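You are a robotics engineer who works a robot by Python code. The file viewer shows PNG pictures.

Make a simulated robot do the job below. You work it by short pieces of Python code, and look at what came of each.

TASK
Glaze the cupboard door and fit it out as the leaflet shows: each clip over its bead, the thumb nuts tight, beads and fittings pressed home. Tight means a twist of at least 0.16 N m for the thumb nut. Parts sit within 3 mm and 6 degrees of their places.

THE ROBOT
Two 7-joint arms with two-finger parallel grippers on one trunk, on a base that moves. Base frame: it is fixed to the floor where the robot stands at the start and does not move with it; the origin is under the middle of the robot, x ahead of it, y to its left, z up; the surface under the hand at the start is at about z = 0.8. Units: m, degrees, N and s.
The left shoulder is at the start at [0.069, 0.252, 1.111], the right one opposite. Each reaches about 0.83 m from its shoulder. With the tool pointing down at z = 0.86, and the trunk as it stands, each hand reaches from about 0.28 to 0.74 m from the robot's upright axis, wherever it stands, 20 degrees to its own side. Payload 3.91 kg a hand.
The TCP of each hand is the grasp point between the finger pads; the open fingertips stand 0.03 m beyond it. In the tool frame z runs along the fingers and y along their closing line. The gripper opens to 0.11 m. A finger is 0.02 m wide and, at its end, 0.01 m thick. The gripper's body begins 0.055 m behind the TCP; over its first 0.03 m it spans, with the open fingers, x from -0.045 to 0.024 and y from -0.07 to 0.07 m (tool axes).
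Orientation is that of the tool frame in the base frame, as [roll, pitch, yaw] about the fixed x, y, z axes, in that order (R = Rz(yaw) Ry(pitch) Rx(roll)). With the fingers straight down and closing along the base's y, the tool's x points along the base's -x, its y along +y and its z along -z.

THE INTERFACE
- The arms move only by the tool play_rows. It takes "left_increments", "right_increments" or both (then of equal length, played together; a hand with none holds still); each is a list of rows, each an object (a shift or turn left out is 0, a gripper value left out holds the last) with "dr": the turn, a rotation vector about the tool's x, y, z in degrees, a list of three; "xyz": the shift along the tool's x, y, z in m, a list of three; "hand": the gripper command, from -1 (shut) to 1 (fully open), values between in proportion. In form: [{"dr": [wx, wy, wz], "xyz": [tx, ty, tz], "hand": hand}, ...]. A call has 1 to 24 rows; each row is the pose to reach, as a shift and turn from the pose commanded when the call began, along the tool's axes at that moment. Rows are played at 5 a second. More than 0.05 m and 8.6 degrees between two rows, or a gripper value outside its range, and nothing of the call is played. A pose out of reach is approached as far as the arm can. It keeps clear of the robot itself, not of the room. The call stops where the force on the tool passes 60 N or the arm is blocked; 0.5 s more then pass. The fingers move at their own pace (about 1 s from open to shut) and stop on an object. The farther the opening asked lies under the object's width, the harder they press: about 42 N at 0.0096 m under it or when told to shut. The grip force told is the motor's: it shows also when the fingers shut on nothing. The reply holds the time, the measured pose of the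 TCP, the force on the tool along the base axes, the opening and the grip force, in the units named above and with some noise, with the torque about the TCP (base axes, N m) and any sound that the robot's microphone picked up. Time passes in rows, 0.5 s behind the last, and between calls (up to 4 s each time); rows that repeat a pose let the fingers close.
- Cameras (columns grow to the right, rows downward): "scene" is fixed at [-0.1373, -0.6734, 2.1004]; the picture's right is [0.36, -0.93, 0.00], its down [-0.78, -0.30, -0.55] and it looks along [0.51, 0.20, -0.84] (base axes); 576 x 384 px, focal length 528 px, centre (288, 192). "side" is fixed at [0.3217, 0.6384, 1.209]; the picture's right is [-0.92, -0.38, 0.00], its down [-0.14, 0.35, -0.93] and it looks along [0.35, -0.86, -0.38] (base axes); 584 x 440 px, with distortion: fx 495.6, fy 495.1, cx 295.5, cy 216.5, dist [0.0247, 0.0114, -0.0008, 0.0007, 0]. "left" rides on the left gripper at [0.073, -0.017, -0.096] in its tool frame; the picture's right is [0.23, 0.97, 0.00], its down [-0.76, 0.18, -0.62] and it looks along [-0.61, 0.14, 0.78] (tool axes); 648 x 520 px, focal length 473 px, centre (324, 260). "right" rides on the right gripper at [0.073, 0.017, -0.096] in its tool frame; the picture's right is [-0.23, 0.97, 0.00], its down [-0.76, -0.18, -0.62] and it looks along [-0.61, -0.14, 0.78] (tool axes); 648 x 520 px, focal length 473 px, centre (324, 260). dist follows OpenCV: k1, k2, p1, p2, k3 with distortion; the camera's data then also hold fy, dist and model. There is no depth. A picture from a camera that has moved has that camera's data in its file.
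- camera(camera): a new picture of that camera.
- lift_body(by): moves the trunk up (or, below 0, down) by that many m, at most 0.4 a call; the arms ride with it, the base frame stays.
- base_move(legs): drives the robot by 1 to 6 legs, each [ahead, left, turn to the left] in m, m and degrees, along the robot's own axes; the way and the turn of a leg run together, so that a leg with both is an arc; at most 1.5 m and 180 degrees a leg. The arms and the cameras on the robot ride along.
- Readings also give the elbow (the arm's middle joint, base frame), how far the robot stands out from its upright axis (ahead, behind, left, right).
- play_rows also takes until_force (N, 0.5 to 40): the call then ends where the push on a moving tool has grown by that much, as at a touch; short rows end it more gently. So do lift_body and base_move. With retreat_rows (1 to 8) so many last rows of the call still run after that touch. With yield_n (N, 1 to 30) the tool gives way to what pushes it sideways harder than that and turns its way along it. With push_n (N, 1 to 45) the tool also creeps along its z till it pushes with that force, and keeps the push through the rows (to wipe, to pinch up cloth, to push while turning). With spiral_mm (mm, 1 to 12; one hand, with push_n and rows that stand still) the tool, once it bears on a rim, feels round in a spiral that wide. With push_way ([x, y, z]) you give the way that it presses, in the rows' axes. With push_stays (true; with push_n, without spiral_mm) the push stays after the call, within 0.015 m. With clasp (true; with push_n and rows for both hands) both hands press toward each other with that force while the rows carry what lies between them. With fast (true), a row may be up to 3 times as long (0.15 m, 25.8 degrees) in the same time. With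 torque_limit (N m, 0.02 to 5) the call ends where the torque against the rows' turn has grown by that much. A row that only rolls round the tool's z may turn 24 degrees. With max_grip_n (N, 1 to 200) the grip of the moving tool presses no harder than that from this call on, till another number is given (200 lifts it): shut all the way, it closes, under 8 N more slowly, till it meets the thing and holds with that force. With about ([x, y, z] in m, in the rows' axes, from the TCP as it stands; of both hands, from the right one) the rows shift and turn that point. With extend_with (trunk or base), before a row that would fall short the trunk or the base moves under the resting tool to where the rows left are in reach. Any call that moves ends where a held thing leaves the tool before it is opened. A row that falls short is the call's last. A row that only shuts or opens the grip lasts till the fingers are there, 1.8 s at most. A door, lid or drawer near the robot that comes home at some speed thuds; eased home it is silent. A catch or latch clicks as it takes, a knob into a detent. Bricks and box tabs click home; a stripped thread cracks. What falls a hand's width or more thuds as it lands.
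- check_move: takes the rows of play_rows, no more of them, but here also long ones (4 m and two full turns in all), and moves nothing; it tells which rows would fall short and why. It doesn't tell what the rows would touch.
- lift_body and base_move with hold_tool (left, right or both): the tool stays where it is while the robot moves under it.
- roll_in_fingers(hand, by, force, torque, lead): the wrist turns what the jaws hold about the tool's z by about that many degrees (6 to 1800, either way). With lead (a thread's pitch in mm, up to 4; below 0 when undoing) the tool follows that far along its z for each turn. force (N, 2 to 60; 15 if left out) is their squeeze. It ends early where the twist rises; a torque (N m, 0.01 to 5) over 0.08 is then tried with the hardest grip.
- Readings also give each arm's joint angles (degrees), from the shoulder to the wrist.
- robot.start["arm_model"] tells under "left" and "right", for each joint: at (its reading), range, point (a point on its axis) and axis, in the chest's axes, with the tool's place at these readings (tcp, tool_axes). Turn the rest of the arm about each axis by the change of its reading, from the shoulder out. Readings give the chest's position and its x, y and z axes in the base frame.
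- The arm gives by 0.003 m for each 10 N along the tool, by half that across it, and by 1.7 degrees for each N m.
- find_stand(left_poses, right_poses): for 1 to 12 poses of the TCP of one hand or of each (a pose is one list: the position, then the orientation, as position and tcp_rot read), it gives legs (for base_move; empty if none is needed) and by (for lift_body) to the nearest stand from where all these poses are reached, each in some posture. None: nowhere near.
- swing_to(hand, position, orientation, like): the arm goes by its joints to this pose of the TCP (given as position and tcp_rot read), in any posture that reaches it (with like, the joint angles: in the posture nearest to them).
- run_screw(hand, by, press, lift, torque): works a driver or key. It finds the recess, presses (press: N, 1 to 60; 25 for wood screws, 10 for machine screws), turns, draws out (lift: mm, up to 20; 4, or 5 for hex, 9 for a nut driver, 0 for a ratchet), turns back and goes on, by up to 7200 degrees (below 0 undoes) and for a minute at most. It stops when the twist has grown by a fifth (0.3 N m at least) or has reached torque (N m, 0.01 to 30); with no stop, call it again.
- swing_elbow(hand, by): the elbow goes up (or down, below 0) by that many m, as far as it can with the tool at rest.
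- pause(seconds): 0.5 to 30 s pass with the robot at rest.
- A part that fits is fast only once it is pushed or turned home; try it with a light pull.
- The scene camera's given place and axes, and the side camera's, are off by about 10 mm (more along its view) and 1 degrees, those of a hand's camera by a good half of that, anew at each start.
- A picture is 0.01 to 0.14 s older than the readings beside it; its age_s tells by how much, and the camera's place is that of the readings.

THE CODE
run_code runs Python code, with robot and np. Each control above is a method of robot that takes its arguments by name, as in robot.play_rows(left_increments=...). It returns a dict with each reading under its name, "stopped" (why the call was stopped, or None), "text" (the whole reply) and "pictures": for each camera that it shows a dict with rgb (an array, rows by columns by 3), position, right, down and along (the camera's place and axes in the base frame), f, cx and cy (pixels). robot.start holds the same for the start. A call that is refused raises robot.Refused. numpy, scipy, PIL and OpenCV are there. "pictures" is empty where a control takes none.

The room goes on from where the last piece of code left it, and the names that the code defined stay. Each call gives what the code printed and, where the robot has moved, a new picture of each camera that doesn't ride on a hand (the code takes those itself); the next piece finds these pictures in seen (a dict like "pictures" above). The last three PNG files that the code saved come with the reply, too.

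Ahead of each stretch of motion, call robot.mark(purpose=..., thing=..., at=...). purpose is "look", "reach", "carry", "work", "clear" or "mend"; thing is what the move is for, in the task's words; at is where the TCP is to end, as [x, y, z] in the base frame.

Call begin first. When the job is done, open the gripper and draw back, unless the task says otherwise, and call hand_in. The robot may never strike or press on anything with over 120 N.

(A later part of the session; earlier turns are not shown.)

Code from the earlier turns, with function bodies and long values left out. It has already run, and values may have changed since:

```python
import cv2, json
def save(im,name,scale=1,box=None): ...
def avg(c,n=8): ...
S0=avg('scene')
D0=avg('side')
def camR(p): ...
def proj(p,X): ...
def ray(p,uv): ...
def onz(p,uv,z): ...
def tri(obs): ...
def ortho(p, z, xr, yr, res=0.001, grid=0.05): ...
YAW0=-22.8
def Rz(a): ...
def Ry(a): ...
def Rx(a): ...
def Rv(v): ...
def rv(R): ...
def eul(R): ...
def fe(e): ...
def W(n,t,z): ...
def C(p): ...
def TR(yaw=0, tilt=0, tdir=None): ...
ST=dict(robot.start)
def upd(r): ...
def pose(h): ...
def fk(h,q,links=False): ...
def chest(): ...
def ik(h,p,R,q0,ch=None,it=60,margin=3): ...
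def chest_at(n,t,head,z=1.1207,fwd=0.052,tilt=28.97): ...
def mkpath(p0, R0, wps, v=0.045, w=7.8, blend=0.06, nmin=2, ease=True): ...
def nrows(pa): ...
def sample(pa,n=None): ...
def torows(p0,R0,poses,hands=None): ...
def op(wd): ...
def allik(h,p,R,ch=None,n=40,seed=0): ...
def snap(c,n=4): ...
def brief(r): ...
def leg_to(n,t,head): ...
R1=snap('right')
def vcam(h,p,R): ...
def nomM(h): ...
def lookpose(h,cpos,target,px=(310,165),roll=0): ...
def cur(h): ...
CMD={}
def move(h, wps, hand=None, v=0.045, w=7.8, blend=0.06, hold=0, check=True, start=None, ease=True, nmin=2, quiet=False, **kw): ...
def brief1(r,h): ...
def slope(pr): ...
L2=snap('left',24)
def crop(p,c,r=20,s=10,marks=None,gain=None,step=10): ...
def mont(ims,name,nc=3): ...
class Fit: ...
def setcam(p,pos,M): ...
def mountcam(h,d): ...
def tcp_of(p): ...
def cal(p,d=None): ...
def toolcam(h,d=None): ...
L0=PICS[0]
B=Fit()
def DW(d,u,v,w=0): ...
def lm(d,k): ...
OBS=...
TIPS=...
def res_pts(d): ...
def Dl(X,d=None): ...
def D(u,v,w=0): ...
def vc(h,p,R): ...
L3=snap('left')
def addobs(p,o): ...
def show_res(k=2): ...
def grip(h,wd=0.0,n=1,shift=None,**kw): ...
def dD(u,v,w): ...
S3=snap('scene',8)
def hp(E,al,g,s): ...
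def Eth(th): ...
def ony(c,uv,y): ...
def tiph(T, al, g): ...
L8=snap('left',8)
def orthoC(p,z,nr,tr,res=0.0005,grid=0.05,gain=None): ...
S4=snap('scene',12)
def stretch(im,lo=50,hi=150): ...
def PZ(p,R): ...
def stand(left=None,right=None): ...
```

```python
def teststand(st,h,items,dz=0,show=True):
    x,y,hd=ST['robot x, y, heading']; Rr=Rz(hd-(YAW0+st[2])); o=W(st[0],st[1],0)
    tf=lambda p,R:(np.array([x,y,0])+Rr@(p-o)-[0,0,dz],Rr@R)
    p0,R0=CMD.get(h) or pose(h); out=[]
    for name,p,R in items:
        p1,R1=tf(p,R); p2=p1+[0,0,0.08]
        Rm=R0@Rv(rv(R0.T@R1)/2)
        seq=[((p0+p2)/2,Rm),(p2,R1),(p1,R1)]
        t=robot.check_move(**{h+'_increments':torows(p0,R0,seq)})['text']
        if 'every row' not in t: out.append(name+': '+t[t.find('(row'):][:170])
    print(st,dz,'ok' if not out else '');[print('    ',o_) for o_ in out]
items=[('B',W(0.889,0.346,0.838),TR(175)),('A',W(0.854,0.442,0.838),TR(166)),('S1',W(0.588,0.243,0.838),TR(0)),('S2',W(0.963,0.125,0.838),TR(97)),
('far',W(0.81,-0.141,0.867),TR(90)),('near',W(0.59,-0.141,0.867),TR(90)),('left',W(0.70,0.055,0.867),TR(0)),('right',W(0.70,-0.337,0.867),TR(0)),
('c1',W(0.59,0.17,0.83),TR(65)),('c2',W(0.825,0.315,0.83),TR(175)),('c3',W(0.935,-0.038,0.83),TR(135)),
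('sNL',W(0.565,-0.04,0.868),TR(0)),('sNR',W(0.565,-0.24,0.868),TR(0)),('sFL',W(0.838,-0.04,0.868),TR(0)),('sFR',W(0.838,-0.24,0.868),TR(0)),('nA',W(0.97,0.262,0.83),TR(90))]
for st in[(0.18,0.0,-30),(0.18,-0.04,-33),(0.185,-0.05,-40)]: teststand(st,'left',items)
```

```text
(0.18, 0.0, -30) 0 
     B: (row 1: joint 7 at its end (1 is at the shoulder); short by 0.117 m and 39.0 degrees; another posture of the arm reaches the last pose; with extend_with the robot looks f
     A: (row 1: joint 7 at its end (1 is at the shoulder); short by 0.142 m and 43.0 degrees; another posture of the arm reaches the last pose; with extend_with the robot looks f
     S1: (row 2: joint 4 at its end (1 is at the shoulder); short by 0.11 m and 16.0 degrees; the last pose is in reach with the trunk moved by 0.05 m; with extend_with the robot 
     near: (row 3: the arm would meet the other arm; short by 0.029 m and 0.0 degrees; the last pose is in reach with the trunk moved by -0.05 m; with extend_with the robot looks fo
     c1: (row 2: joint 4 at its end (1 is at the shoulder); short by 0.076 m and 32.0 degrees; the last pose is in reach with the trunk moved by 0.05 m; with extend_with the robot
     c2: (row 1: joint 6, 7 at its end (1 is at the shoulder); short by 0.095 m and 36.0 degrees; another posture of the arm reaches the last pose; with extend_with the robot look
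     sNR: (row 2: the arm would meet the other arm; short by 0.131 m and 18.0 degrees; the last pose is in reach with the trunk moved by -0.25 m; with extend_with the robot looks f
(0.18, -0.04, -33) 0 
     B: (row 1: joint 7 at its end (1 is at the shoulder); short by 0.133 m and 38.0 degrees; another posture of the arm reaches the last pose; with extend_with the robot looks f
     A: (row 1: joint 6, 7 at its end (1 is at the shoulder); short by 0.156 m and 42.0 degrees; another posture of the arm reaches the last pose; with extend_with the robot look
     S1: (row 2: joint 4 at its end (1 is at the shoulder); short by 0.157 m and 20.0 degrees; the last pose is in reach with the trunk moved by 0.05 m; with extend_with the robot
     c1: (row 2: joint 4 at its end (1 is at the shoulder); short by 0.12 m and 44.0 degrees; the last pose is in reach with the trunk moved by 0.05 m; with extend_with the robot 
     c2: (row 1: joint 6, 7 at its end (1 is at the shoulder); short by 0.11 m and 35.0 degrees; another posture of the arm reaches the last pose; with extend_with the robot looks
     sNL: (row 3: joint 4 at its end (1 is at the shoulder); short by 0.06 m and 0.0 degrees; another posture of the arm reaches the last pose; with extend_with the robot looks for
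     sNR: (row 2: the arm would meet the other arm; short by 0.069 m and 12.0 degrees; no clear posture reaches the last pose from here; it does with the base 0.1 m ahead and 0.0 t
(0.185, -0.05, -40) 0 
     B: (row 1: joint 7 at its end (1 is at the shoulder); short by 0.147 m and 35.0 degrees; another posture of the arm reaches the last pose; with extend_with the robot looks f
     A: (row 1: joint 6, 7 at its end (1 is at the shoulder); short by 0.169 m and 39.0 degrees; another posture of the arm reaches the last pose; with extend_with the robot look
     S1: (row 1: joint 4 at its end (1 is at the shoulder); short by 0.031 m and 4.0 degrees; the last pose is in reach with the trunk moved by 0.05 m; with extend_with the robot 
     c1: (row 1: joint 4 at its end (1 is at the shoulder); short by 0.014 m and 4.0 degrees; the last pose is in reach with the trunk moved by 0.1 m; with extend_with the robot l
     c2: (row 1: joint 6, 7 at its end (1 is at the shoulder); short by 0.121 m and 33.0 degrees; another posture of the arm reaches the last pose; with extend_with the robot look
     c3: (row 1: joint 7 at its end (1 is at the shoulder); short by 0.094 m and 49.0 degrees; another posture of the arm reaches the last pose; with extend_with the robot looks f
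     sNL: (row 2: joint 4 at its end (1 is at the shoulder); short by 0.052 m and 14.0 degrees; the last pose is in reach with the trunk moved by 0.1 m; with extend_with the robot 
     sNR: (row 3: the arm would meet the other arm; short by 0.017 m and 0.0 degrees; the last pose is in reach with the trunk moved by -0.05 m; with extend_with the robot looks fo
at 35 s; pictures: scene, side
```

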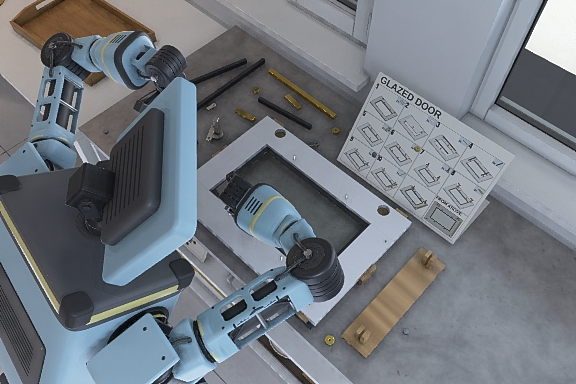

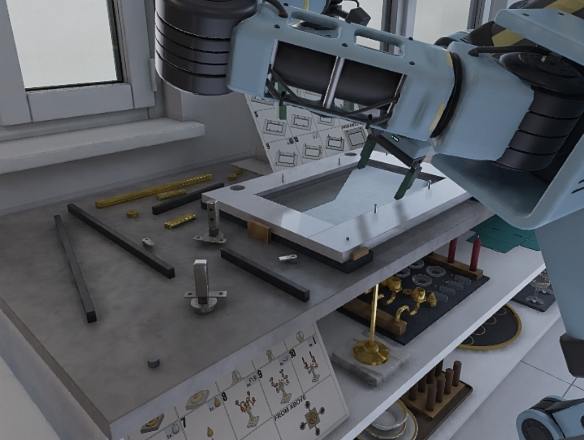

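```python
for j4 in(2,10,20,30,40,120,130,135,140,144):
    q=[137,55,-82,j4,-69,100,-125];p,R,ps,ax=fk('left',q,True);print(j4,np.linalg.norm(ps[5]-ps[1]).round(4),np.linalg.norm(p-ps[5]).round(4))
def shoulder(st,h,z=1.111):
    s=1 if h=='left' else -1
    return np.r_[st[0],st[1],0]+Rz(st[2])@np.array([0.069,0.252*s,z])
def dists(st,h,items,z=1.111): return {k:round(float(np.linalg.norm(C(p-R[:,2]*0.19)-shoulder(st,h,z))),3) for k,p,R in items}
for st in[(0.18,-0.09,-30),(0.185,-0.07,-33),(0.185,-0.12,-33)]:
    print(st,shoulder(st,'left').round(3),dists(st,'left',items))
```

```text
2 0.6409 0.19
10 0.6427 0.19
20 0.6406 0.19
30 0.6337 0.19
40 0.6219 0.19
120 0.3726 0.19
130 0.3257 0.19
135 0.3013 0.19
140 0.2763 0.19
144 0.256 0.19
(0.18, -0.09, -30) [0.366 0.094 1.111] {'B': 0.587, 'A': 0.605, 'S1': 0.28, 'S2': 0.604, 'far': 0.505, 'near': 0.329, 'left': 0.341, 'right': 0.548, 'c1': 0.254, 'c2': 0.518, 'c3': 0.591, 'sNL': 0.246, 'sNR': 0.392, 'sFL': 0.494, 'sFR': 0.581, 'nA': 0.634}
(0.185, -0.07, -33) [0.38  0.104 1.111] {'B': 0.57, 'A': 0.588, 'S1': 0.264, 'S2': 0.589, 'far': 0.498, 'near': 0.327, 'left': 0.328, 'right': 0.547, 'c1': 0.238, 'c2': 0.501, 'c3': 0.58, 'sNL': 0.24, 'sNR': 0.394, 'sFL': 0.483, 'sFR': 0.575, 'nA': 0.617}
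(0.185, -0.12, -33) [0.38  0.054 1.111] {'B': 0.593, 'A': 0.618, 'S1': 0.293, 'S2': 0.593, 'far': 0.475, 'near': 0.291, 'left': 0.324, 'right': 0.508, 'c1': 0.257, 'c2': 0.524, 'c3': 0.57, 'sNL': 0.214, 'sNR': 0.351, 'sFL': 0.47, 'sFR': 0.547, 'nA': 0.632}
at 35 s; pictures: none, as the robot has not moved
```

```python
cS,cD=cal(S0),cal(D0)
mont([crop(S0,(358,85),20,12,gain='auto'),crop(D0,(195,128),20,12,gain='auto'),crop(L3,(480,135),20,12,gain=0.6),crop(L3,(612,128),20,12,gain=0.6),crop(D0,(170,272),12,20,gain=0.6),crop(D0,(91,316),12,20,gain=0.6)],'a.png',3)
for a,b in[((355.3,86.7),(204,123.5)),((356.7,91.7),(204,135))]:
    X,e=tri([(cS,a),(cD,b)]);print(C(X),e)
```

```text
[ 1.1162 -0.0296  0.9278] [array([ 0., -1.]), array([0.9, 0.8])]
[ 1.1256 -0.0317  0.8971] [array([ 0. , -0.2]), array([0.2, 0.2])]
at 35 s; pictures: a.png
```

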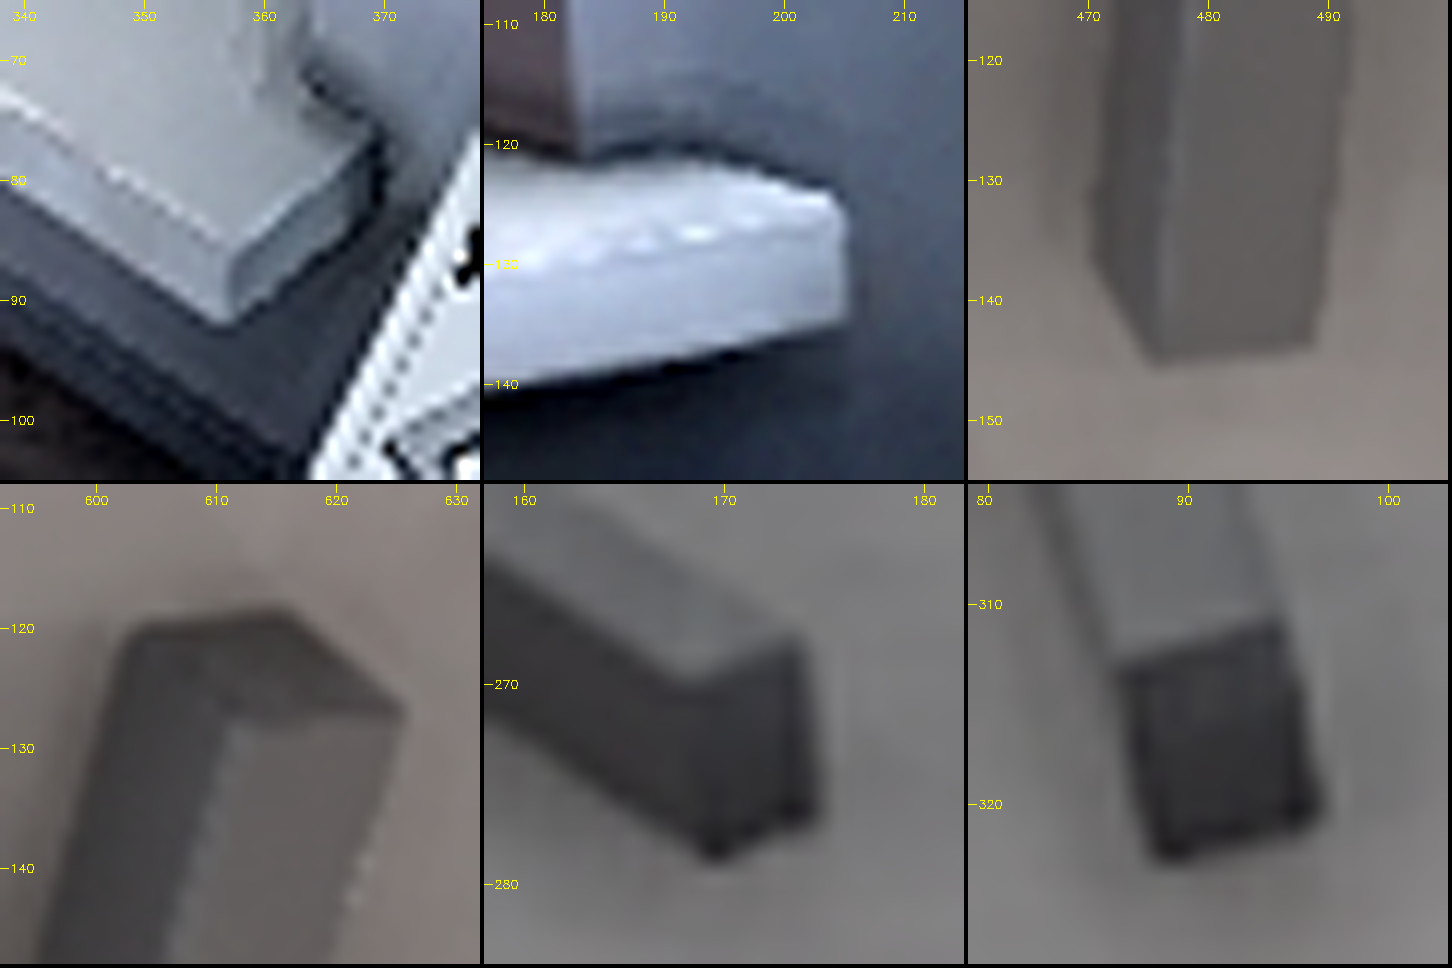

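```python
cL3=cal(L3)
for a,b in[((611.3,128.3),(173.9,267.3)),((625.7,126.8),(168.3,270)),((602.5,120),(175,277)),((615.5,118),(169.5,279))]:
    X,e=tri([(cL3,a),(cD,b)]);print(C(X),e)
# the door has shifted: old observations keep their own door pose
B.add('door0',B.v['door'].copy()); DOORKEY={id(p):'door0' for p,o in OBS}
def res_pts(d):
    out=[]
    for p,o in OBS:
        dd=dict(d);dk=DOORKEY.get(id(p),'door');dd['door']=np.r_[d[dk][:3],d['door'][3]]
        out.append((proj(cal(p,d),np.array([lm(dd,k) for k in o]))-np.array(list(o.values())))/0.6)
    a,b,c=d['tip']
    for h in TIPS: out.append((proj(toolcam(h,d),np.array([[x,y,c] for y in(-b,b) for x in(a,-a)]))-np.array(TIPS[h]))/0.6)
    out.append([(d['door0'][3]-d['door'][3])/0.001]);return out
for p,o in OBS:
    if p is L3: o.update({'nutA':(478,355.7),'c1':(387.7,18.3),'hB1':(453.5,180),'hB2':(476.7,215.2)})
    if p is S0: o.update({'nutA':(255.8,89.5),'c1':(186.8,173.2)})
    if p is D0: o.update({'nutA':(132.3,211.2),'c1':(293.2,256.5),'hB1':(221.8,240),'hB2':(198,237.5)})
    if p is L0: o.update({'c1':(217.5,177.5),'hB1':(202.2,282.5),'hB2':(203.7,311)})
addobs(L8,{'iNL':(230.2,41.8),'iFL':(285.7,294.8),'FL':(370,344),'holeL':(293.4,334.3),'nutA':(477.5,358),'c1':(386.2,20),'hB1':(451.8,181.3),'hB2':(475.3,216.7)})
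for k in['nutA','c1','hB1','hB2']: B.add(k,tri([(cal(p),o[k]) for p,o in OBS if k in o])[0])
addobs(S4,{'FL':(267,115.7),'FR':(411.5,223),'iFL':(266.7,144.5)}) if False else None
B.solve(res_pts);show_res(1)
for k in['mleft','mright','door','door0','dim','hole','tip']: print(k,B.v[k],B.sd[k])
for k in['nutA','nutB','nutC','nutD','c1','hB1','hB2','bufR']: print(k,C(B.v[k]),B.sd[k])
```

```text
[0.6907 0.3459 0.8135] [array([0.4, 0.5]), array([0.3, 0.2])]
[0.6905 0.357  0.8131] [array([0.1, 0.1]), array([0., 0.])]
[0.6905 0.3463 0.7959] [array([-0.1, -0.2]), array([-0.1, -0.1])]
[0.6901 0.3567 0.7963] [array([0.1, 0.1]), array([0.1, 0.1])]
23 {'iNL': [0.0, 0.2], 'iFL': [-0.1, -0.3], 'FL': [0.2, -0.0], 'holeL': [-0.1, -0.0], 'nutA': [-0.1, -0.1], 'c1': [-0.0, 0.0], 'hB1': [0.1, -0.1], 'hB2': [0.1, 0.1]} [ 0.      0.0004 -0.0005  0.0449  0.0389  0.0153]
mleft [ 0.0014 -0.0009 -0.0004  0.0932 -0.4601  0.4124] [0.0006 0.0004 0.0011 0.1248 0.1301 0.0728]
mright [-0.0135 -0.0002  0.0087 -0.5283  0.2037 -0.4475] [0.0005 0.0004 0.001  0.1176 0.1337 0.0833]
door [ 0.7019 -0.141  -0.186   0.8356] [0.0012 0.0008 0.1679 0.0015]
door0 [ 0.704  -0.1409 -0.1199  0.8356] [0.0008 0.0006 0.0679 0.0018]
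dim [0.1987 0.2809 0.1168 0.2019] [0.0004 0.0005 0.0003 0.0004]
hole [0.1743 0.2007] [0.0004 0.0004]
tip [0.0095 0.0553 0.0298] [0.0001 0.0004 0.0007]
nutA [0.974  0.2665 0.8074] [0.0023 0.0012 0.0022]
nutB [ 1.025  -0.0422  0.8067] [0.002  0.0012 0.0021]
nutC [ 1.0548 -0.0873  0.8067] [0.0022 0.0014 0.0023]
nutD [ 0.5047 -0.4688  0.8091] [0.0008 0.0011 0.002 ]
c1 [0.5903 0.169  0.8082] [0.0009 0.0008 0.002 ]
hB1 [0.7253 0.222  0.8106] [0.0014 0.0009 0.0021]
hB2 [0.7659 0.2458 0.8101] [0.0015 0.001  0.0021]
bufR [ 0.6535 -0.5915  0.8051] [0.0011 0.0014 0.0024]
at 35 s; pictures: none, as the robot has not moved
```

```python
robot.mark(purpose='clear',thing='pane',at=list(pose('right')[0]+[0,0,0.08]))
r=brief(robot.lift_body(by=0.08));CMD.clear()
def chestinfo():
    x,y,hd=ST['robot x, y, heading'];cp,cR=chest();Rb=Rz(-hd)
    print('base C',C([x,y,0])[:2],hd-YAW0,'chest in robot',Rb@(cp-[x,y,0]),'tilt',eul(Rb@cR),'shoulder L',C(cp+cR@[0.02,0.252,0]),'R',C(cp+cR@[0.02,-0.252,0]),ST['trunk travel left (down, up)'],ST['stands out'])
chestinfo()
```

```text
t 36.1 stopped: None
  left C [0.5854 0.1248 1.1594] rot [-179.9, 0.0, 137.0] F [-0.7, 1.1, 0.3] T [0.02, -0.01, -0.03] open 0.11 0.1 q [110.4, 50.6, -62.3, 114.4, -77.3, 115.1, -124.8]
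  right C [ 0.6165 -0.1325  0.9722] rot [156.4, 0.3, 67.3] F [-0.7, -0.1, 0.0] T [0.01, 0.02, 0.03] open 0.1 0.1 q [107.5, 15.8, -96.0, 104.8, -117.6, 81.1, -6.2]
base C [ 0.1364 -0.0604] -8.5 chest in robot [ 0.032  -0.0021  1.2034] tilt [-0.0053 19.9627 -0.0797] shoulder L [0.2239 0.1792 1.1965] R [ 0.1487 -0.3191  1.1966] [-0.455, 0.059] [0.55, 0.28, 0.568, 0.369]
at 36 s; pictures: scene, side
```

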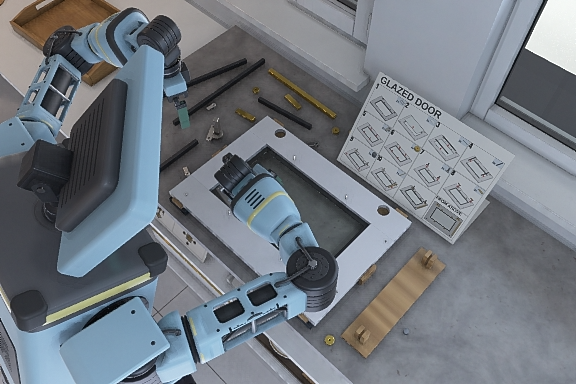

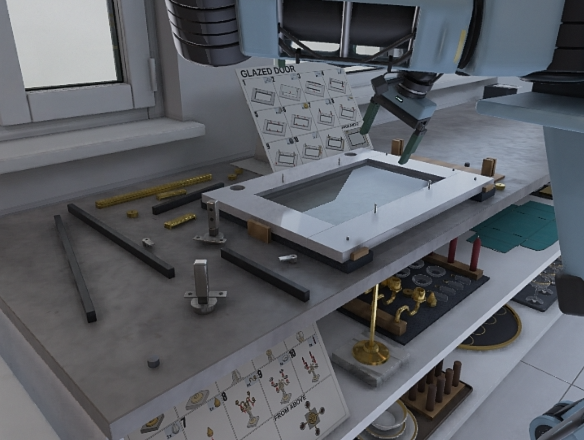

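```python
def shoulder(st,h,z=1.1965):
    s=1 if h=='left' else -1; f=0.069-(z-1.111)*0.21
    return np.r_[st[0],st[1],0]+Rz(st[2])@np.array([f,0.252*s,z])
for st in[(0.18,-0.07,-35),(0.185,-0.06,-36),(0.185,-0.04,-38),(0.185,-0.08,-38)]:
    print(st,shoulder(st,'left').round(3),dists(st,'left',items,1.1965))
```

```text
(0.18, -0.07, -35) [0.366 0.107 1.196] {'B': 0.599, 'A': 0.615, 'S1': 0.31, 'S2': 0.62, 'far': 0.527, 'near': 0.362, 'left': 0.365, 'right': 0.573, 'c1': 0.292, 'c2': 0.534, 'c3': 0.613, 'sNL': 0.283, 'sNR': 0.423, 'sFL': 0.513, 'sFR': 0.602, 'nA': 0.648}
(0.185, -0.06, -36) [0.374 0.114 1.196] {'B': 0.589, 'A': 0.605, 'S1': 0.301, 'S2': 0.612, 'far': 0.524, 'near': 0.362, 'left': 0.359, 'right': 0.573, 'c1': 0.284, 'c2': 0.524, 'c3': 0.607, 'sNL': 0.281, 'sNR': 0.425, 'sFL': 0.508, 'sFR': 0.599, 'nA': 0.639}
(0.185, -0.04, -38) [0.38  0.127 1.196] {'B': 0.579, 'A': 0.593, 'S1': 0.291, 'S2': 0.607, 'far': 0.525, 'near': 0.368, 'left': 0.356, 'right': 0.581, 'c1': 0.277, 'c2': 0.514, 'c3': 0.605, 'sNL': 0.285, 'sNR': 0.434, 'sFL': 0.507, 'sFR': 0.603, 'nA': 0.63}
(0.185, -0.08, -38) [0.38  0.087 1.196] {'B': 0.595, 'A': 0.615, 'S1': 0.31, 'S2': 0.608, 'far': 0.506, 'near': 0.34, 'left': 0.35, 'right': 0.549, 'c1': 0.286, 'c2': 0.53, 'c3': 0.595, 'sNL': 0.264, 'sNR': 0.4, 'sFL': 0.495, 'sFR': 0.579, 'nA': 0.64}
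at 36 s; pictures: none, as the robot has not moved
```

```python
D8=snap('side',12);c=cal(D8)
mont([crop(D8,(520,380),64,10,gain=0.6,step=20)],'a.png',1)
x,y,hd=ST['robot x, y, heading']
for z in(0.05,0.08,0.12,0.2):
    X=onz(c,(540,428),z);print(z,C(X),Rz(-hd)@(X-[x,y,0]))
# shelf fronts: side-camera edge lines cut with the right camera's edge lines
def edge3(c1,uv1,c2,a,b):
    nrm=np.cross(ray(c2,a),ray(c2,b));d=ray(c1,uv1);o=np.asarray(c1['position'])
    return o+d*((np.asarray(c2['position'])-o)@nrm)/(d@nrm)
print(C(edge3(cal(D0),(500,310),cal(R1),(0,158),(350,0))),C(edge3(cal(D0),(500,366),cal(R1),(0,128),(270,0))))
```

```text
0.05 [ 0.3201 -0.6118  0.05  ] [ 0.2632 -0.5182  0.05  ]
0.08 [ 0.3129 -0.5774  0.08  ] [ 0.2511 -0.4852  0.08  ]
0.12 [ 0.3034 -0.5314  0.12  ] [ 0.2349 -0.4412  0.12  ]
0.2 [ 0.2844 -0.4395  0.2   ] [ 0.2025 -0.3531  0.2   ]
[ 0.4972 -0.6174  0.3782] [ 0.4717 -0.636   0.1749]
at 36 s; pictures: a.png
```

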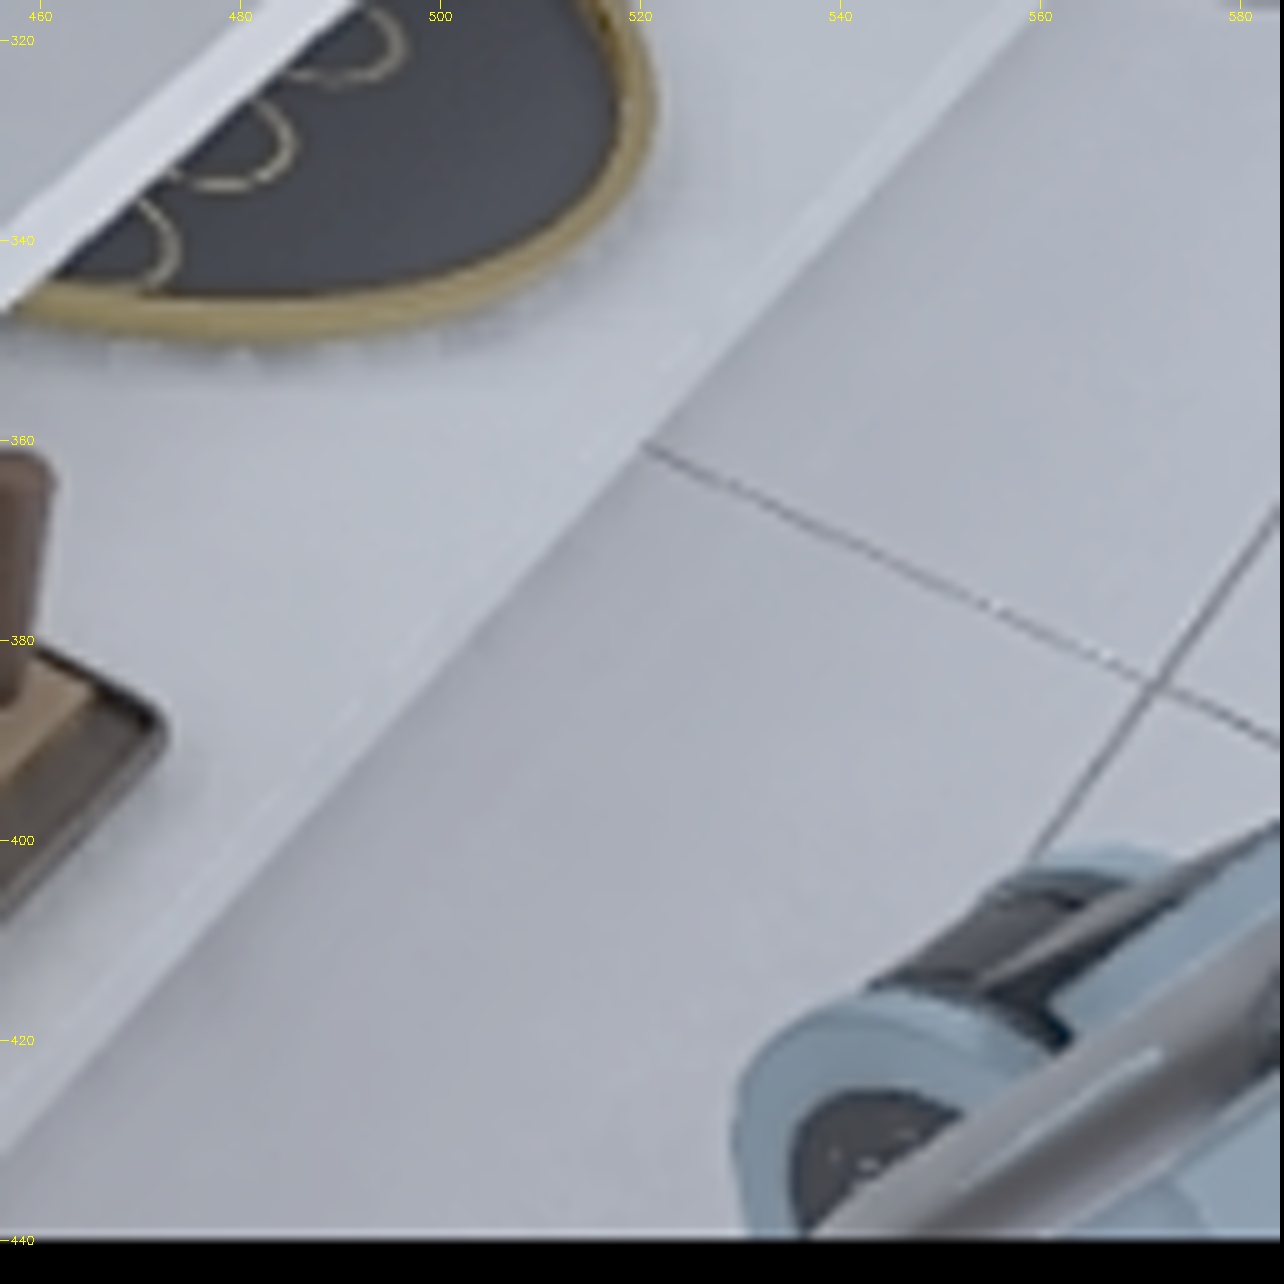

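```python
st=(0.176,-0.055,-38);print(dists(st,'left',items))
robot.mark(purpose='reach',thing='long bead',at=list(W(0.889,0.346,0.838)))
r=brief(robot.base_move(legs=[leg_to(*st)]));CMD.clear();chestinfo()
```

```text
{'B': 0.566, 'A': 0.585, 'S1': 0.261, 'S2': 0.584, 'far': 0.492, 'near': 0.321, 'left': 0.322, 'right': 0.542, 'c1': 0.234, 'c2': 0.497, 'c3': 0.574, 'sNL': 0.234, 'sNR': 0.389, 'sFL': 0.477, 'sFR': 0.569, 'nA': 0.613}
t 38.0 stopped: None
  left C [ 0.6569 -0.1105  1.1615] rot [180.0, 0.2, 108.0] F [-0.4, 1.0, -0.1] T [0.0, 0.0, 0.02] open 0.11 0.0 q [110.5, 50.6, -62.3, 114.5, -77.2, 115.1, -124.7]
  right C [ 0.5629 -0.3492  0.9744] rot [156.3, 0.2, 38.2] F [0.3, 0.0, -1.1] T [0.03, 0.01, -0.01] open 0.1 0.1 q [107.7, 15.8, -96.0, 104.8, -117.5, 81.1, -6.2]
base C [ 0.1822 -0.0536] -37.5 chest in robot [ 0.0253 -0.0034  1.2036] tilt [ 0.0064 19.9139 -0.0313] shoulder L [0.3686 0.1167 1.1968] R [ 0.0616 -0.2829  1.1968] [-0.454, 0.06] [0.55, 0.28, 0.568, 0.369]
at 38 s; pictures: scene, side
```

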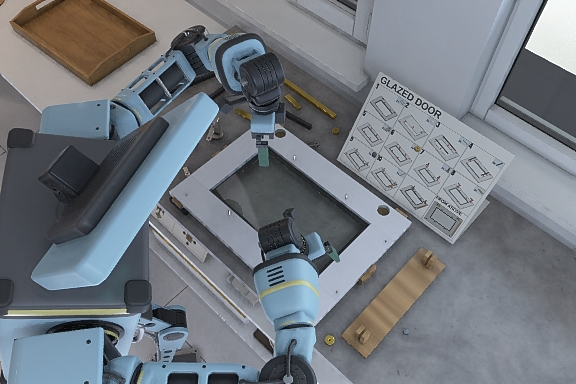

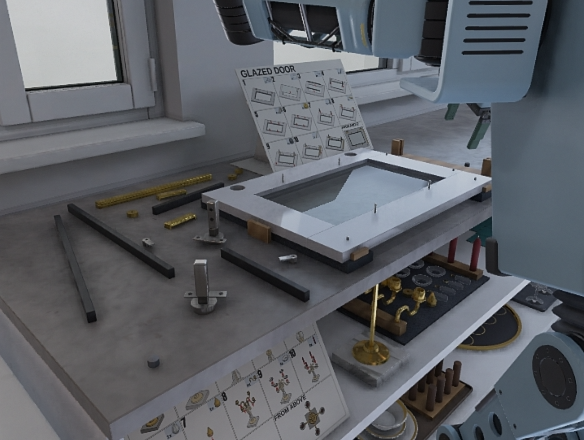

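```python
L9=snap('left');R12=snap('right')
from itertools import product
def handmask(h,g,pad=4):
    tc=toolcam(h);m=np.zeros((520,648),np.uint8)
    for s in(-1,1):
        for (z0,z1,th) in((0.008,0.03,0.0105),(-0.045,0.008,0.015)):
            P_=np.array([[x,s*(g/2+y),z] for x,y,z in product((-0.0105,0.0105),(0,th),(z0,z1))])
            cv2.fillConvexPoly(m,cv2.convexHull(proj(tc,P_).astype(np.int32)),1)
    edge={'left':[(0,321),(648,421)],'right':[(0,408),(648,304)]}[h]
    cv2.fillConvexPoly(m,np.array(edge+[(648,520),(0,520)],np.int32),1)
    return cv2.dilate(m,np.ones((2*pad+1,2*pad+1),np.uint8))
def vis(h,p,R,X,g):
    uv=proj(vc(h,p,R),np.atleast_2d(X));m=handmask(h,g)
    return [(int(u),int(v),bool(3<u<645 and 3<v<517 and not m[int(v),int(u)])) for u,v in uv]
kp=np.array([D(-0.117,-0.202,0),D(0.117,-0.202,0),D(-0.137,-0.1,0.01),D(0.137,-0.1,0.01)])
for pos,yaw,tilt in[((0.54,-0.40,1.06),5,3),((0.54,-0.37,1.06),0,3),((0.56,-0.39,1.04),8,6),((0.55,-0.40,1.08),10,3)]:
    p,R=W(*pos),TR(yaw,tilt);q,e,er,ps=ik('right',p,R,ST['right_joint angles']);print(pos,vis('right',p,R,kp,0.11),q.round(0),round(e,4))
print(vis('left',W(0.889,0.349,1.0),TR(180),[W(0.69,0.351,0.813),W(0.825,0.315,0.808)],0.04))
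```

```text
(0.54, -0.4, 1.06) [(414, 61, True), (419, 310, True), (595, 3, True), (529, 320, False)] [ 120.   21.  -94.   93.  -82.   87. -151.] 0.0
(0.54, -0.37, 1.06) [(373, 63, True), (413, 308, True), (547, -9, False), (526, 312, True)] [ 120.   18.  -93.   94.  -83.   87. -142.] 0.0
(0.56, -0.39, 1.04) [(396, 25, True), (393, 297, True), (599, -30, False), (506, 311, True)] [ 119.   19.  -96.   91.  -85.   81. -154.] 0.0
(0.55, -0.4, 1.08) [(404, 43, True), (392, 294, True), (576, 3, True), (495, 310, True)] [ 121.   19.  -92.   89.  -81.   89. -158.] 0.0
[(263, 300, True), (349, 162, True)]
at 38 s; pictures: none, as the robot has not moved
```

```python
def move2(lw,rw,lhand=None,rhand=None,v=0.045,w=7.8,blend=0.06,**kw):
    st={h:CMD.get(h) or pose(h) for h in('left','right')}
    pa={'left':mkpath(*st['left'],lw,v,w,blend),'right':mkpath(*st['right'],rw,v,w,blend)}
    n=max(nrows(x) for x in pa.values()); assert n<=24,n
    a={};ends={}
    for h,hd in(('left',lhand),('right',rhand)):
        k=min(n,int(nrows(pa[h])*1.4)+1); ps=sample(pa[h],k); ps+=[ps[-1]]*(n-k); ends[h]=ps[-1][:2]
        hs=[None]*n
        if hd is not None:
            for f,wd in([(0,hd)] if np.isscalar(hd) else hd):
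                for i,x in enumerate(ps):
                    if x[2]>=f-1e-6: hs[i]=op(wd)
        a[h+'_increments']=torows(*st[h],ps,hs)
    t=robot.check_move(**a)['text']
    if 'every row is in reach' not in t: raise Exception(t)
    r=robot.play_rows(**a,**kw);brief(r);CMD.update(ends)
    if r['stopped']: CMD.clear()
    return r
PARK=(W(0.55,-0.40,1.08),TR(10,3))
robot.mark(purpose='reach',thing='long bead',at=list(W(0.889,0.349,0.838)))
r=move2([(W(0.77,0.10,1.09),TR(60)),(W(0.889,0.349,1.0),TR(179.5))],[PARK],lhand=0.04,rhand=0.11,v=0.05,w=13,fast=True)
L10=snap('left',8);R13=snap('right',8);save(L10,'a.png',2);save(R13,'b.png',2)
```

```text
Traceback (most recent call last):
  File "code54", line 22, in <module>
    r=move2([(W(0.77,0.10,1.09),TR(60)),(W(0.889,0.349,1.0),TR(179.5))],[PARK],lhand=0.04,rhand=0.11,v=0.05,w=13,fast=True)
  File "code54", line 16, in move2
    if 'every row is in reach' not in t: raise Exception(t)
                                         ^^^^^^^^^^^^^^^^^^
Exception: left hand would fall short: row 15 (row 15: joint 7 at its end (1 is at the shoulder); short by 0.019 m and 198.0 degrees; another posture of the arm reaches the last pose; with extend_with the robot looks for a place from which the rows are in reach)
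at 38 s; pictures: scene, side
```

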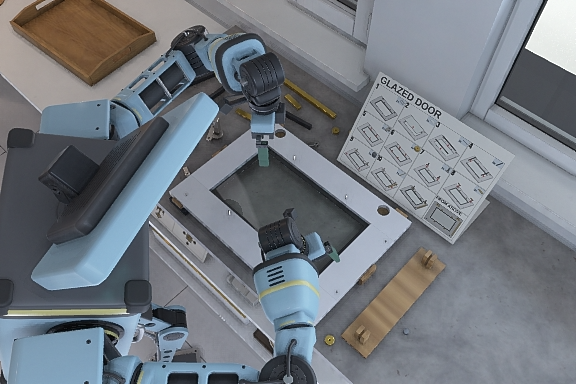

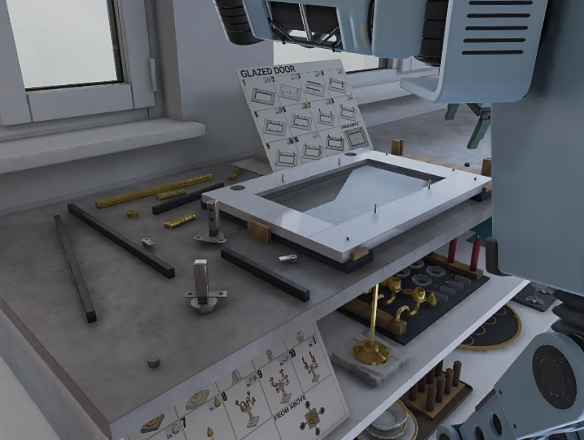

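```python
def torows(p0,R0,poses,hands=None):
    rows=[];prev=np.zeros(3)
    for i,x in enumerate(poses):
        w=rv(R0.T@x[1]);a=np.linalg.norm(w)
        if a>1e-6:
            alt=w/a*(a-360)
            if np.linalg.norm(alt-prev)<np.linalg.norm(w-prev): w=alt
        prev=w
        d={'xyz':[float(a) for a in R0.T@(x[0]-p0)],'dr':[float(a) for a in w]}
        if hands is not None and hands[i] is not None: d['hand']=float(hands[i])
        rows.append(d)
    return rows
r=move2([(W(0.77,0.10,1.09),TR(60)),(W(0.889,0.349,1.0),TR(179.5))],[PARK],lhand=0.04,rhand=0.11,v=0.05,w=13,fast=True)
L10=snap('left',8);R13=snap('right',8);save(L10,'a.png',2);save(R13,'b.png',2)
```

```text
t 42.3 stopped: None
  left C [0.8883 0.35   1.0002] rot [-180.0, -0.1, -23.3] F [-0.3, -0.3, 0.9] T [-0.01, -0.01, -0.01] open 0.0401 0.2 q [97.6, 93.6, -79.5, 66.0, -88.4, 88.2, 9.6]
  right C [ 0.5509 -0.3983  1.0803] rot [179.9, 3.1, 167.1] F [-0.4, 1.1, 0.0] T [0.01, 0.03, 0.0] open 0.11 0.0 q [120.0, 19.0, -90.2, 89.4, -82.2, 90.2, -157.0]
  > left joints allow a turn about the tool's z of: [180.0, -160.0]
  > right joints allow a turn about the tool's z of: [350.0, -10.0]
at 42 s; pictures: scene, side, a.png, b.png
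```

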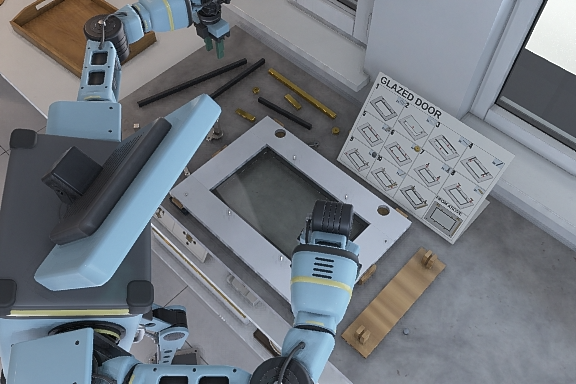

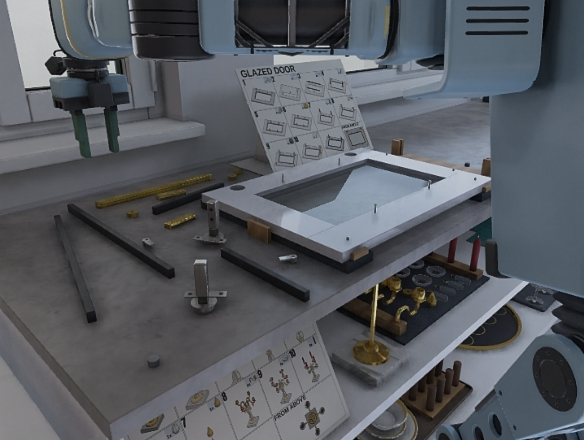

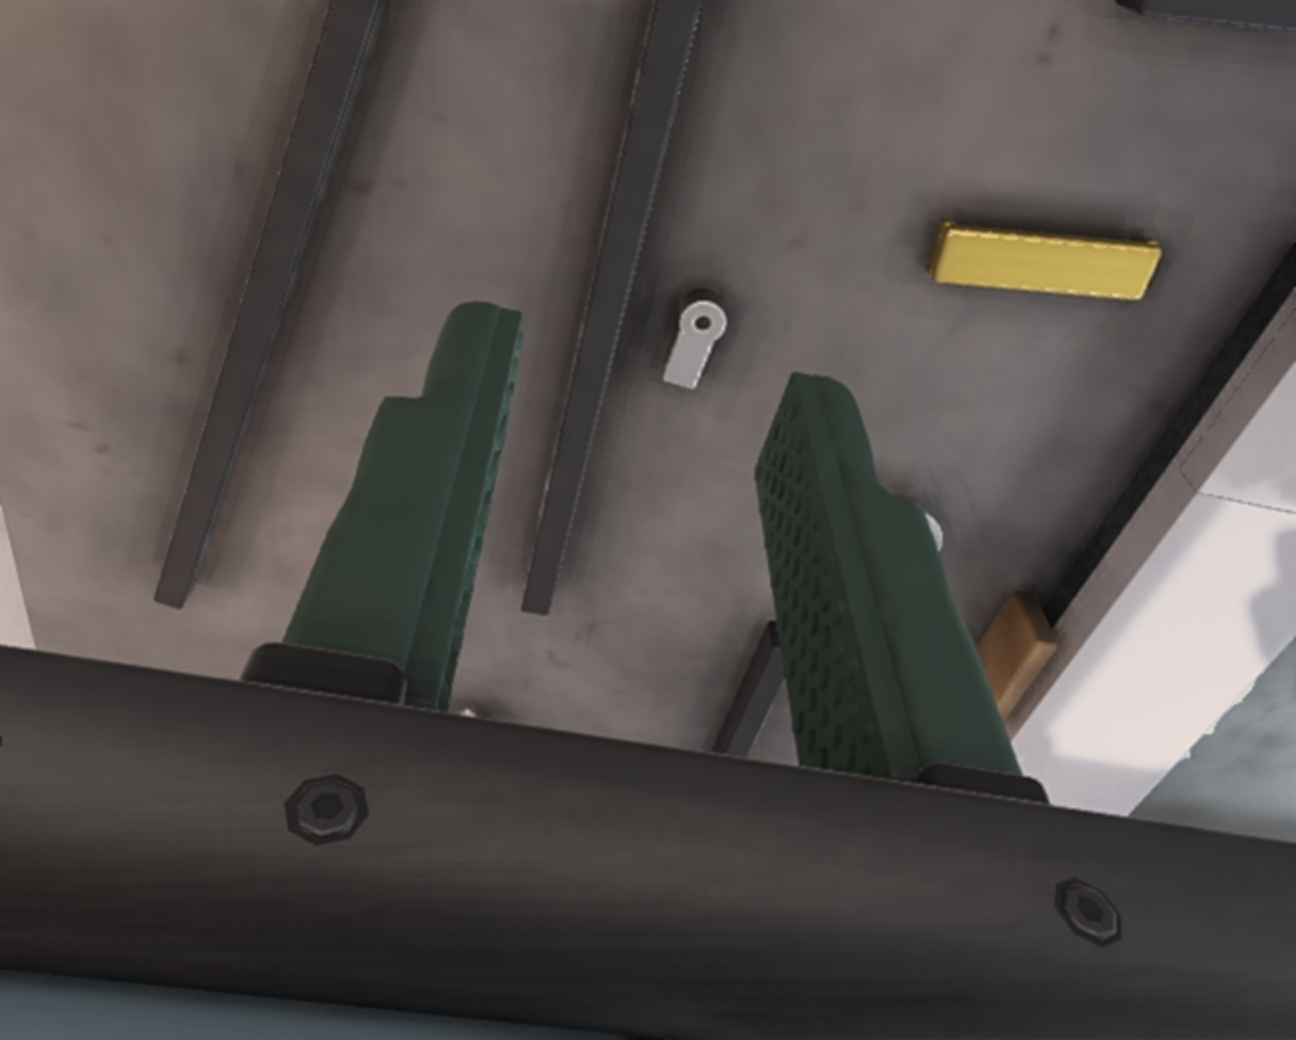

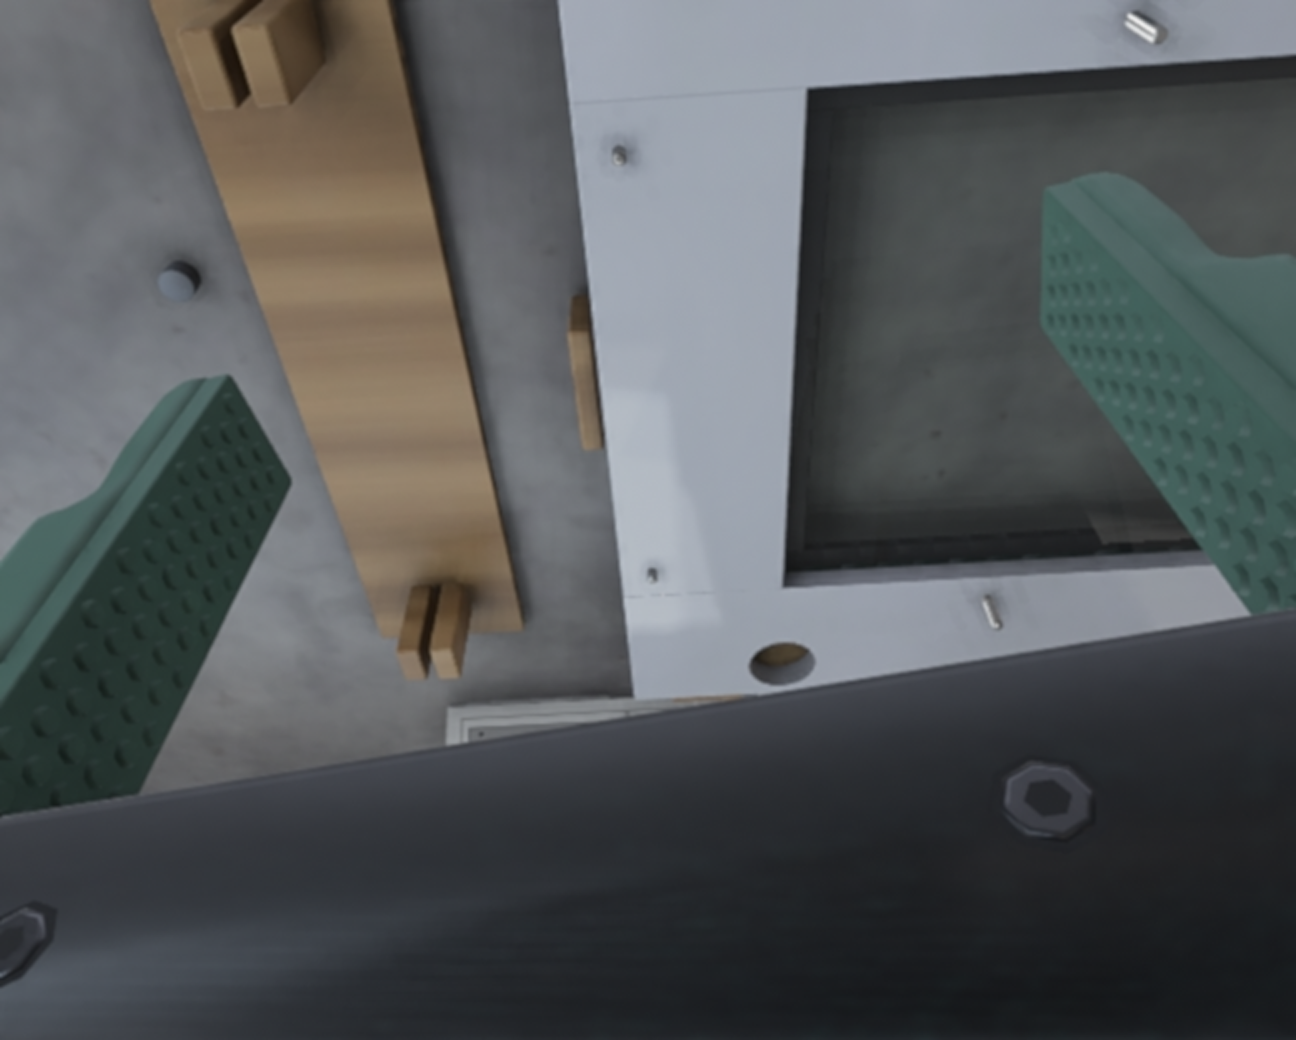

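```python
for p,o in OBS:
    if p is L3: o.update({'bB1':(611.3,128.3),'bB2':(625.7,126.8)})
    if p is S0: o.update({'c2':(214.3,105)})
    if p is D0: o.update({'c2':(146.6,239.2),'bB1':(173.9,267.3),'bB2':(168.3,270),'bA1':(94.5,310.7),'bA2':(86.3,313)})
addobs(L10,{'bB1':(273.8,307),'bB2':(261,305.7),'c2':(351.5,161.3),'bA1':(90.8,304),'bA2':(77,300.3)})
addobs(R13,{'iNR':(403.5,44),'iFR':(392,293.5),'FR':(317,349),'holeR':(391,331.5),'bufR':(88,141.7)})
def newpts():
    for p,o in OBS:
        for k in o:
            if k not in B.v and k not in('NL','NR','FL','FR','iNL','iNR','iFL','iFR','holeL','holeR') and not k.startswith('@'):
                B.add(k,tri([(cal(p_),o_[k]) for p_,o_ in OBS if k in o_])[0])
newpts();B.solve(res_pts);show_res(2)
def summ(ks):
    for k in ks: print(k,C(B.v[k]) if len(B.v[k])==3 and k!='tip' else B.v[k],B.sd[k])
summ(['mleft','door','dim','bB1','bB2','bA1','bA2','c2'])
mont([crop(L10,(268,300),16,15,gain=0.6),crop(L10,(337,16),16,15,gain=0.6),crop(L10,(86,298),16,15,gain=0.6),crop(L10,(175,16),20,12,gain=0.6),crop(L10,(348,170),30,8),crop(L10,(303,150),16,15,gain=0.6)],'a.png',3)
```

```text
26 {'bB1': [0.1, -0.0], 'bB2': [-0.1, -0.1], 'c2': [0.2, 0.0], 'bA1': [-0.1, -0.1], 'bA2': [-0.1, -0.1]} [ 0.0009 -0.0003 -0.0003 -0.0182 -0.0541 -0.0467]
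27 {'iNR': [-0.1, -0.3], 'iFR': [-0.4, -0.2], 'FR': [0.3, 0.6], 'holeR': [-0.1, -0.1], 'bufR': [0.2, -0.0]} [-0.0006 -0.0001 -0.0002 -0.0277 -0.0072  0.0234]
mleft [ 0.0019 -0.0011 -0.0016  0.052  -0.4831  0.4339] [0.0007 0.0004 0.0011 0.1184 0.0976 0.0704]
door [ 0.7012 -0.1403 -0.0804  0.8374] [0.0008 0.0006 0.0861 0.0014]
dim [0.1982 0.2804 0.1165 0.2016] [0.0004 0.0004 0.0002 0.0003]
bB1 [0.6887 0.3447 0.816 ] [0.0009 0.0008 0.0015]
bB2 [0.6883 0.3554 0.8164] [0.0009 0.0008 0.0015]
bA1 [0.658  0.4917 0.8158] [0.0012 0.0012 0.0016]
bA2 [0.6601 0.5022 0.816 ] [0.0012 0.0012 0.0016]
c2 [0.8277 0.3158 0.8101] [0.001  0.0008 0.0017]
at 42 s; pictures: a.png
```

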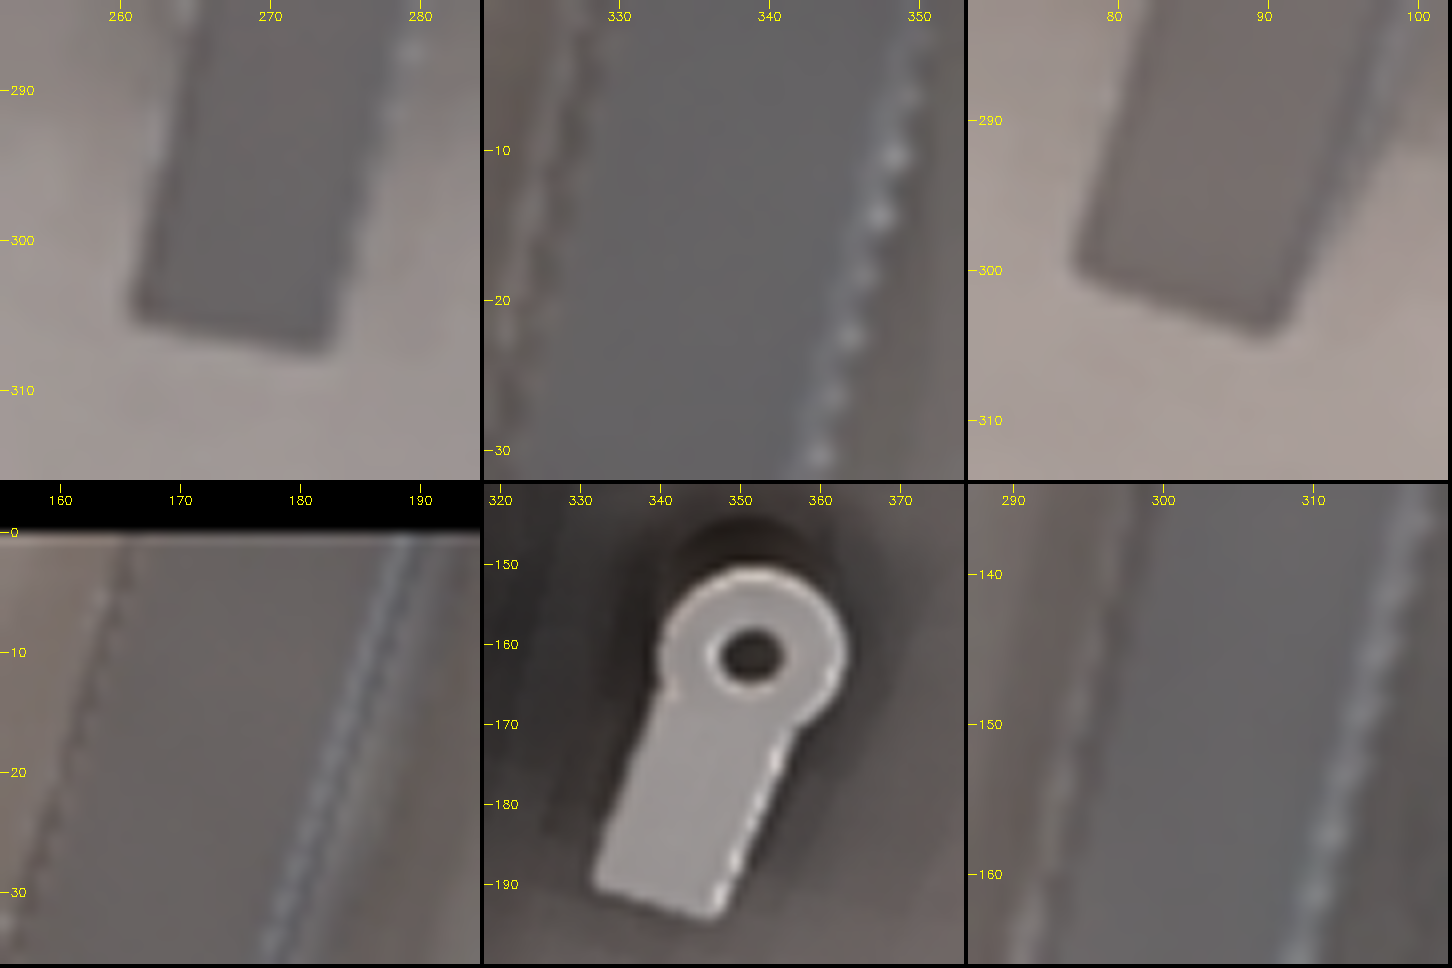

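```python
def raw(p): return vc(p['h'],*p['tcp'])     # camera from the reading alone: right for moves relative to that pose
for c in(cal(L10),raw(L10)):
    print([C(onz(c,uv,0.8165)).round(4).tolist() for uv in[(335.7,20),(304.9,150),(267.4,306.4)]],[C(onz(c,uv,0.8165)).round(4).tolist() for uv in[(175,10),(83.7,302.7)]])
print(C(CMD['left'][0]),C(pose('left')[0]),C(cur('left')[0]))
cS=cal(S0)
mont([crop(S0,(262,62),10,24,gain='auto'),crop(S0,(244,62),10,24,gain='auto'),crop(D0,(71,207),10,24,gain='auto'),crop(D0,(57,217),10,24,gain='auto')],'a.png',2)
```

```text
[[0.9097, 0.3475, 0.8165], [0.8316, 0.3483, 0.8165], [0.6887, 0.3501, 0.8165]] [[0.8948, 0.4323, 0.8165], [0.659, 0.4968, 0.8165]]
[[0.9085, 0.3474, 0.8165], [0.8303, 0.3481, 0.8165], [0.6871, 0.3498, 0.8165]] [[0.8936, 0.4322, 0.8165], [0.6572, 0.4967, 0.8165]]
[0.889 0.349 1.   ] [0.8883 0.35   1.0002] [0.8893 0.3506 0.9987]
at 42 s; pictures: a.png
```

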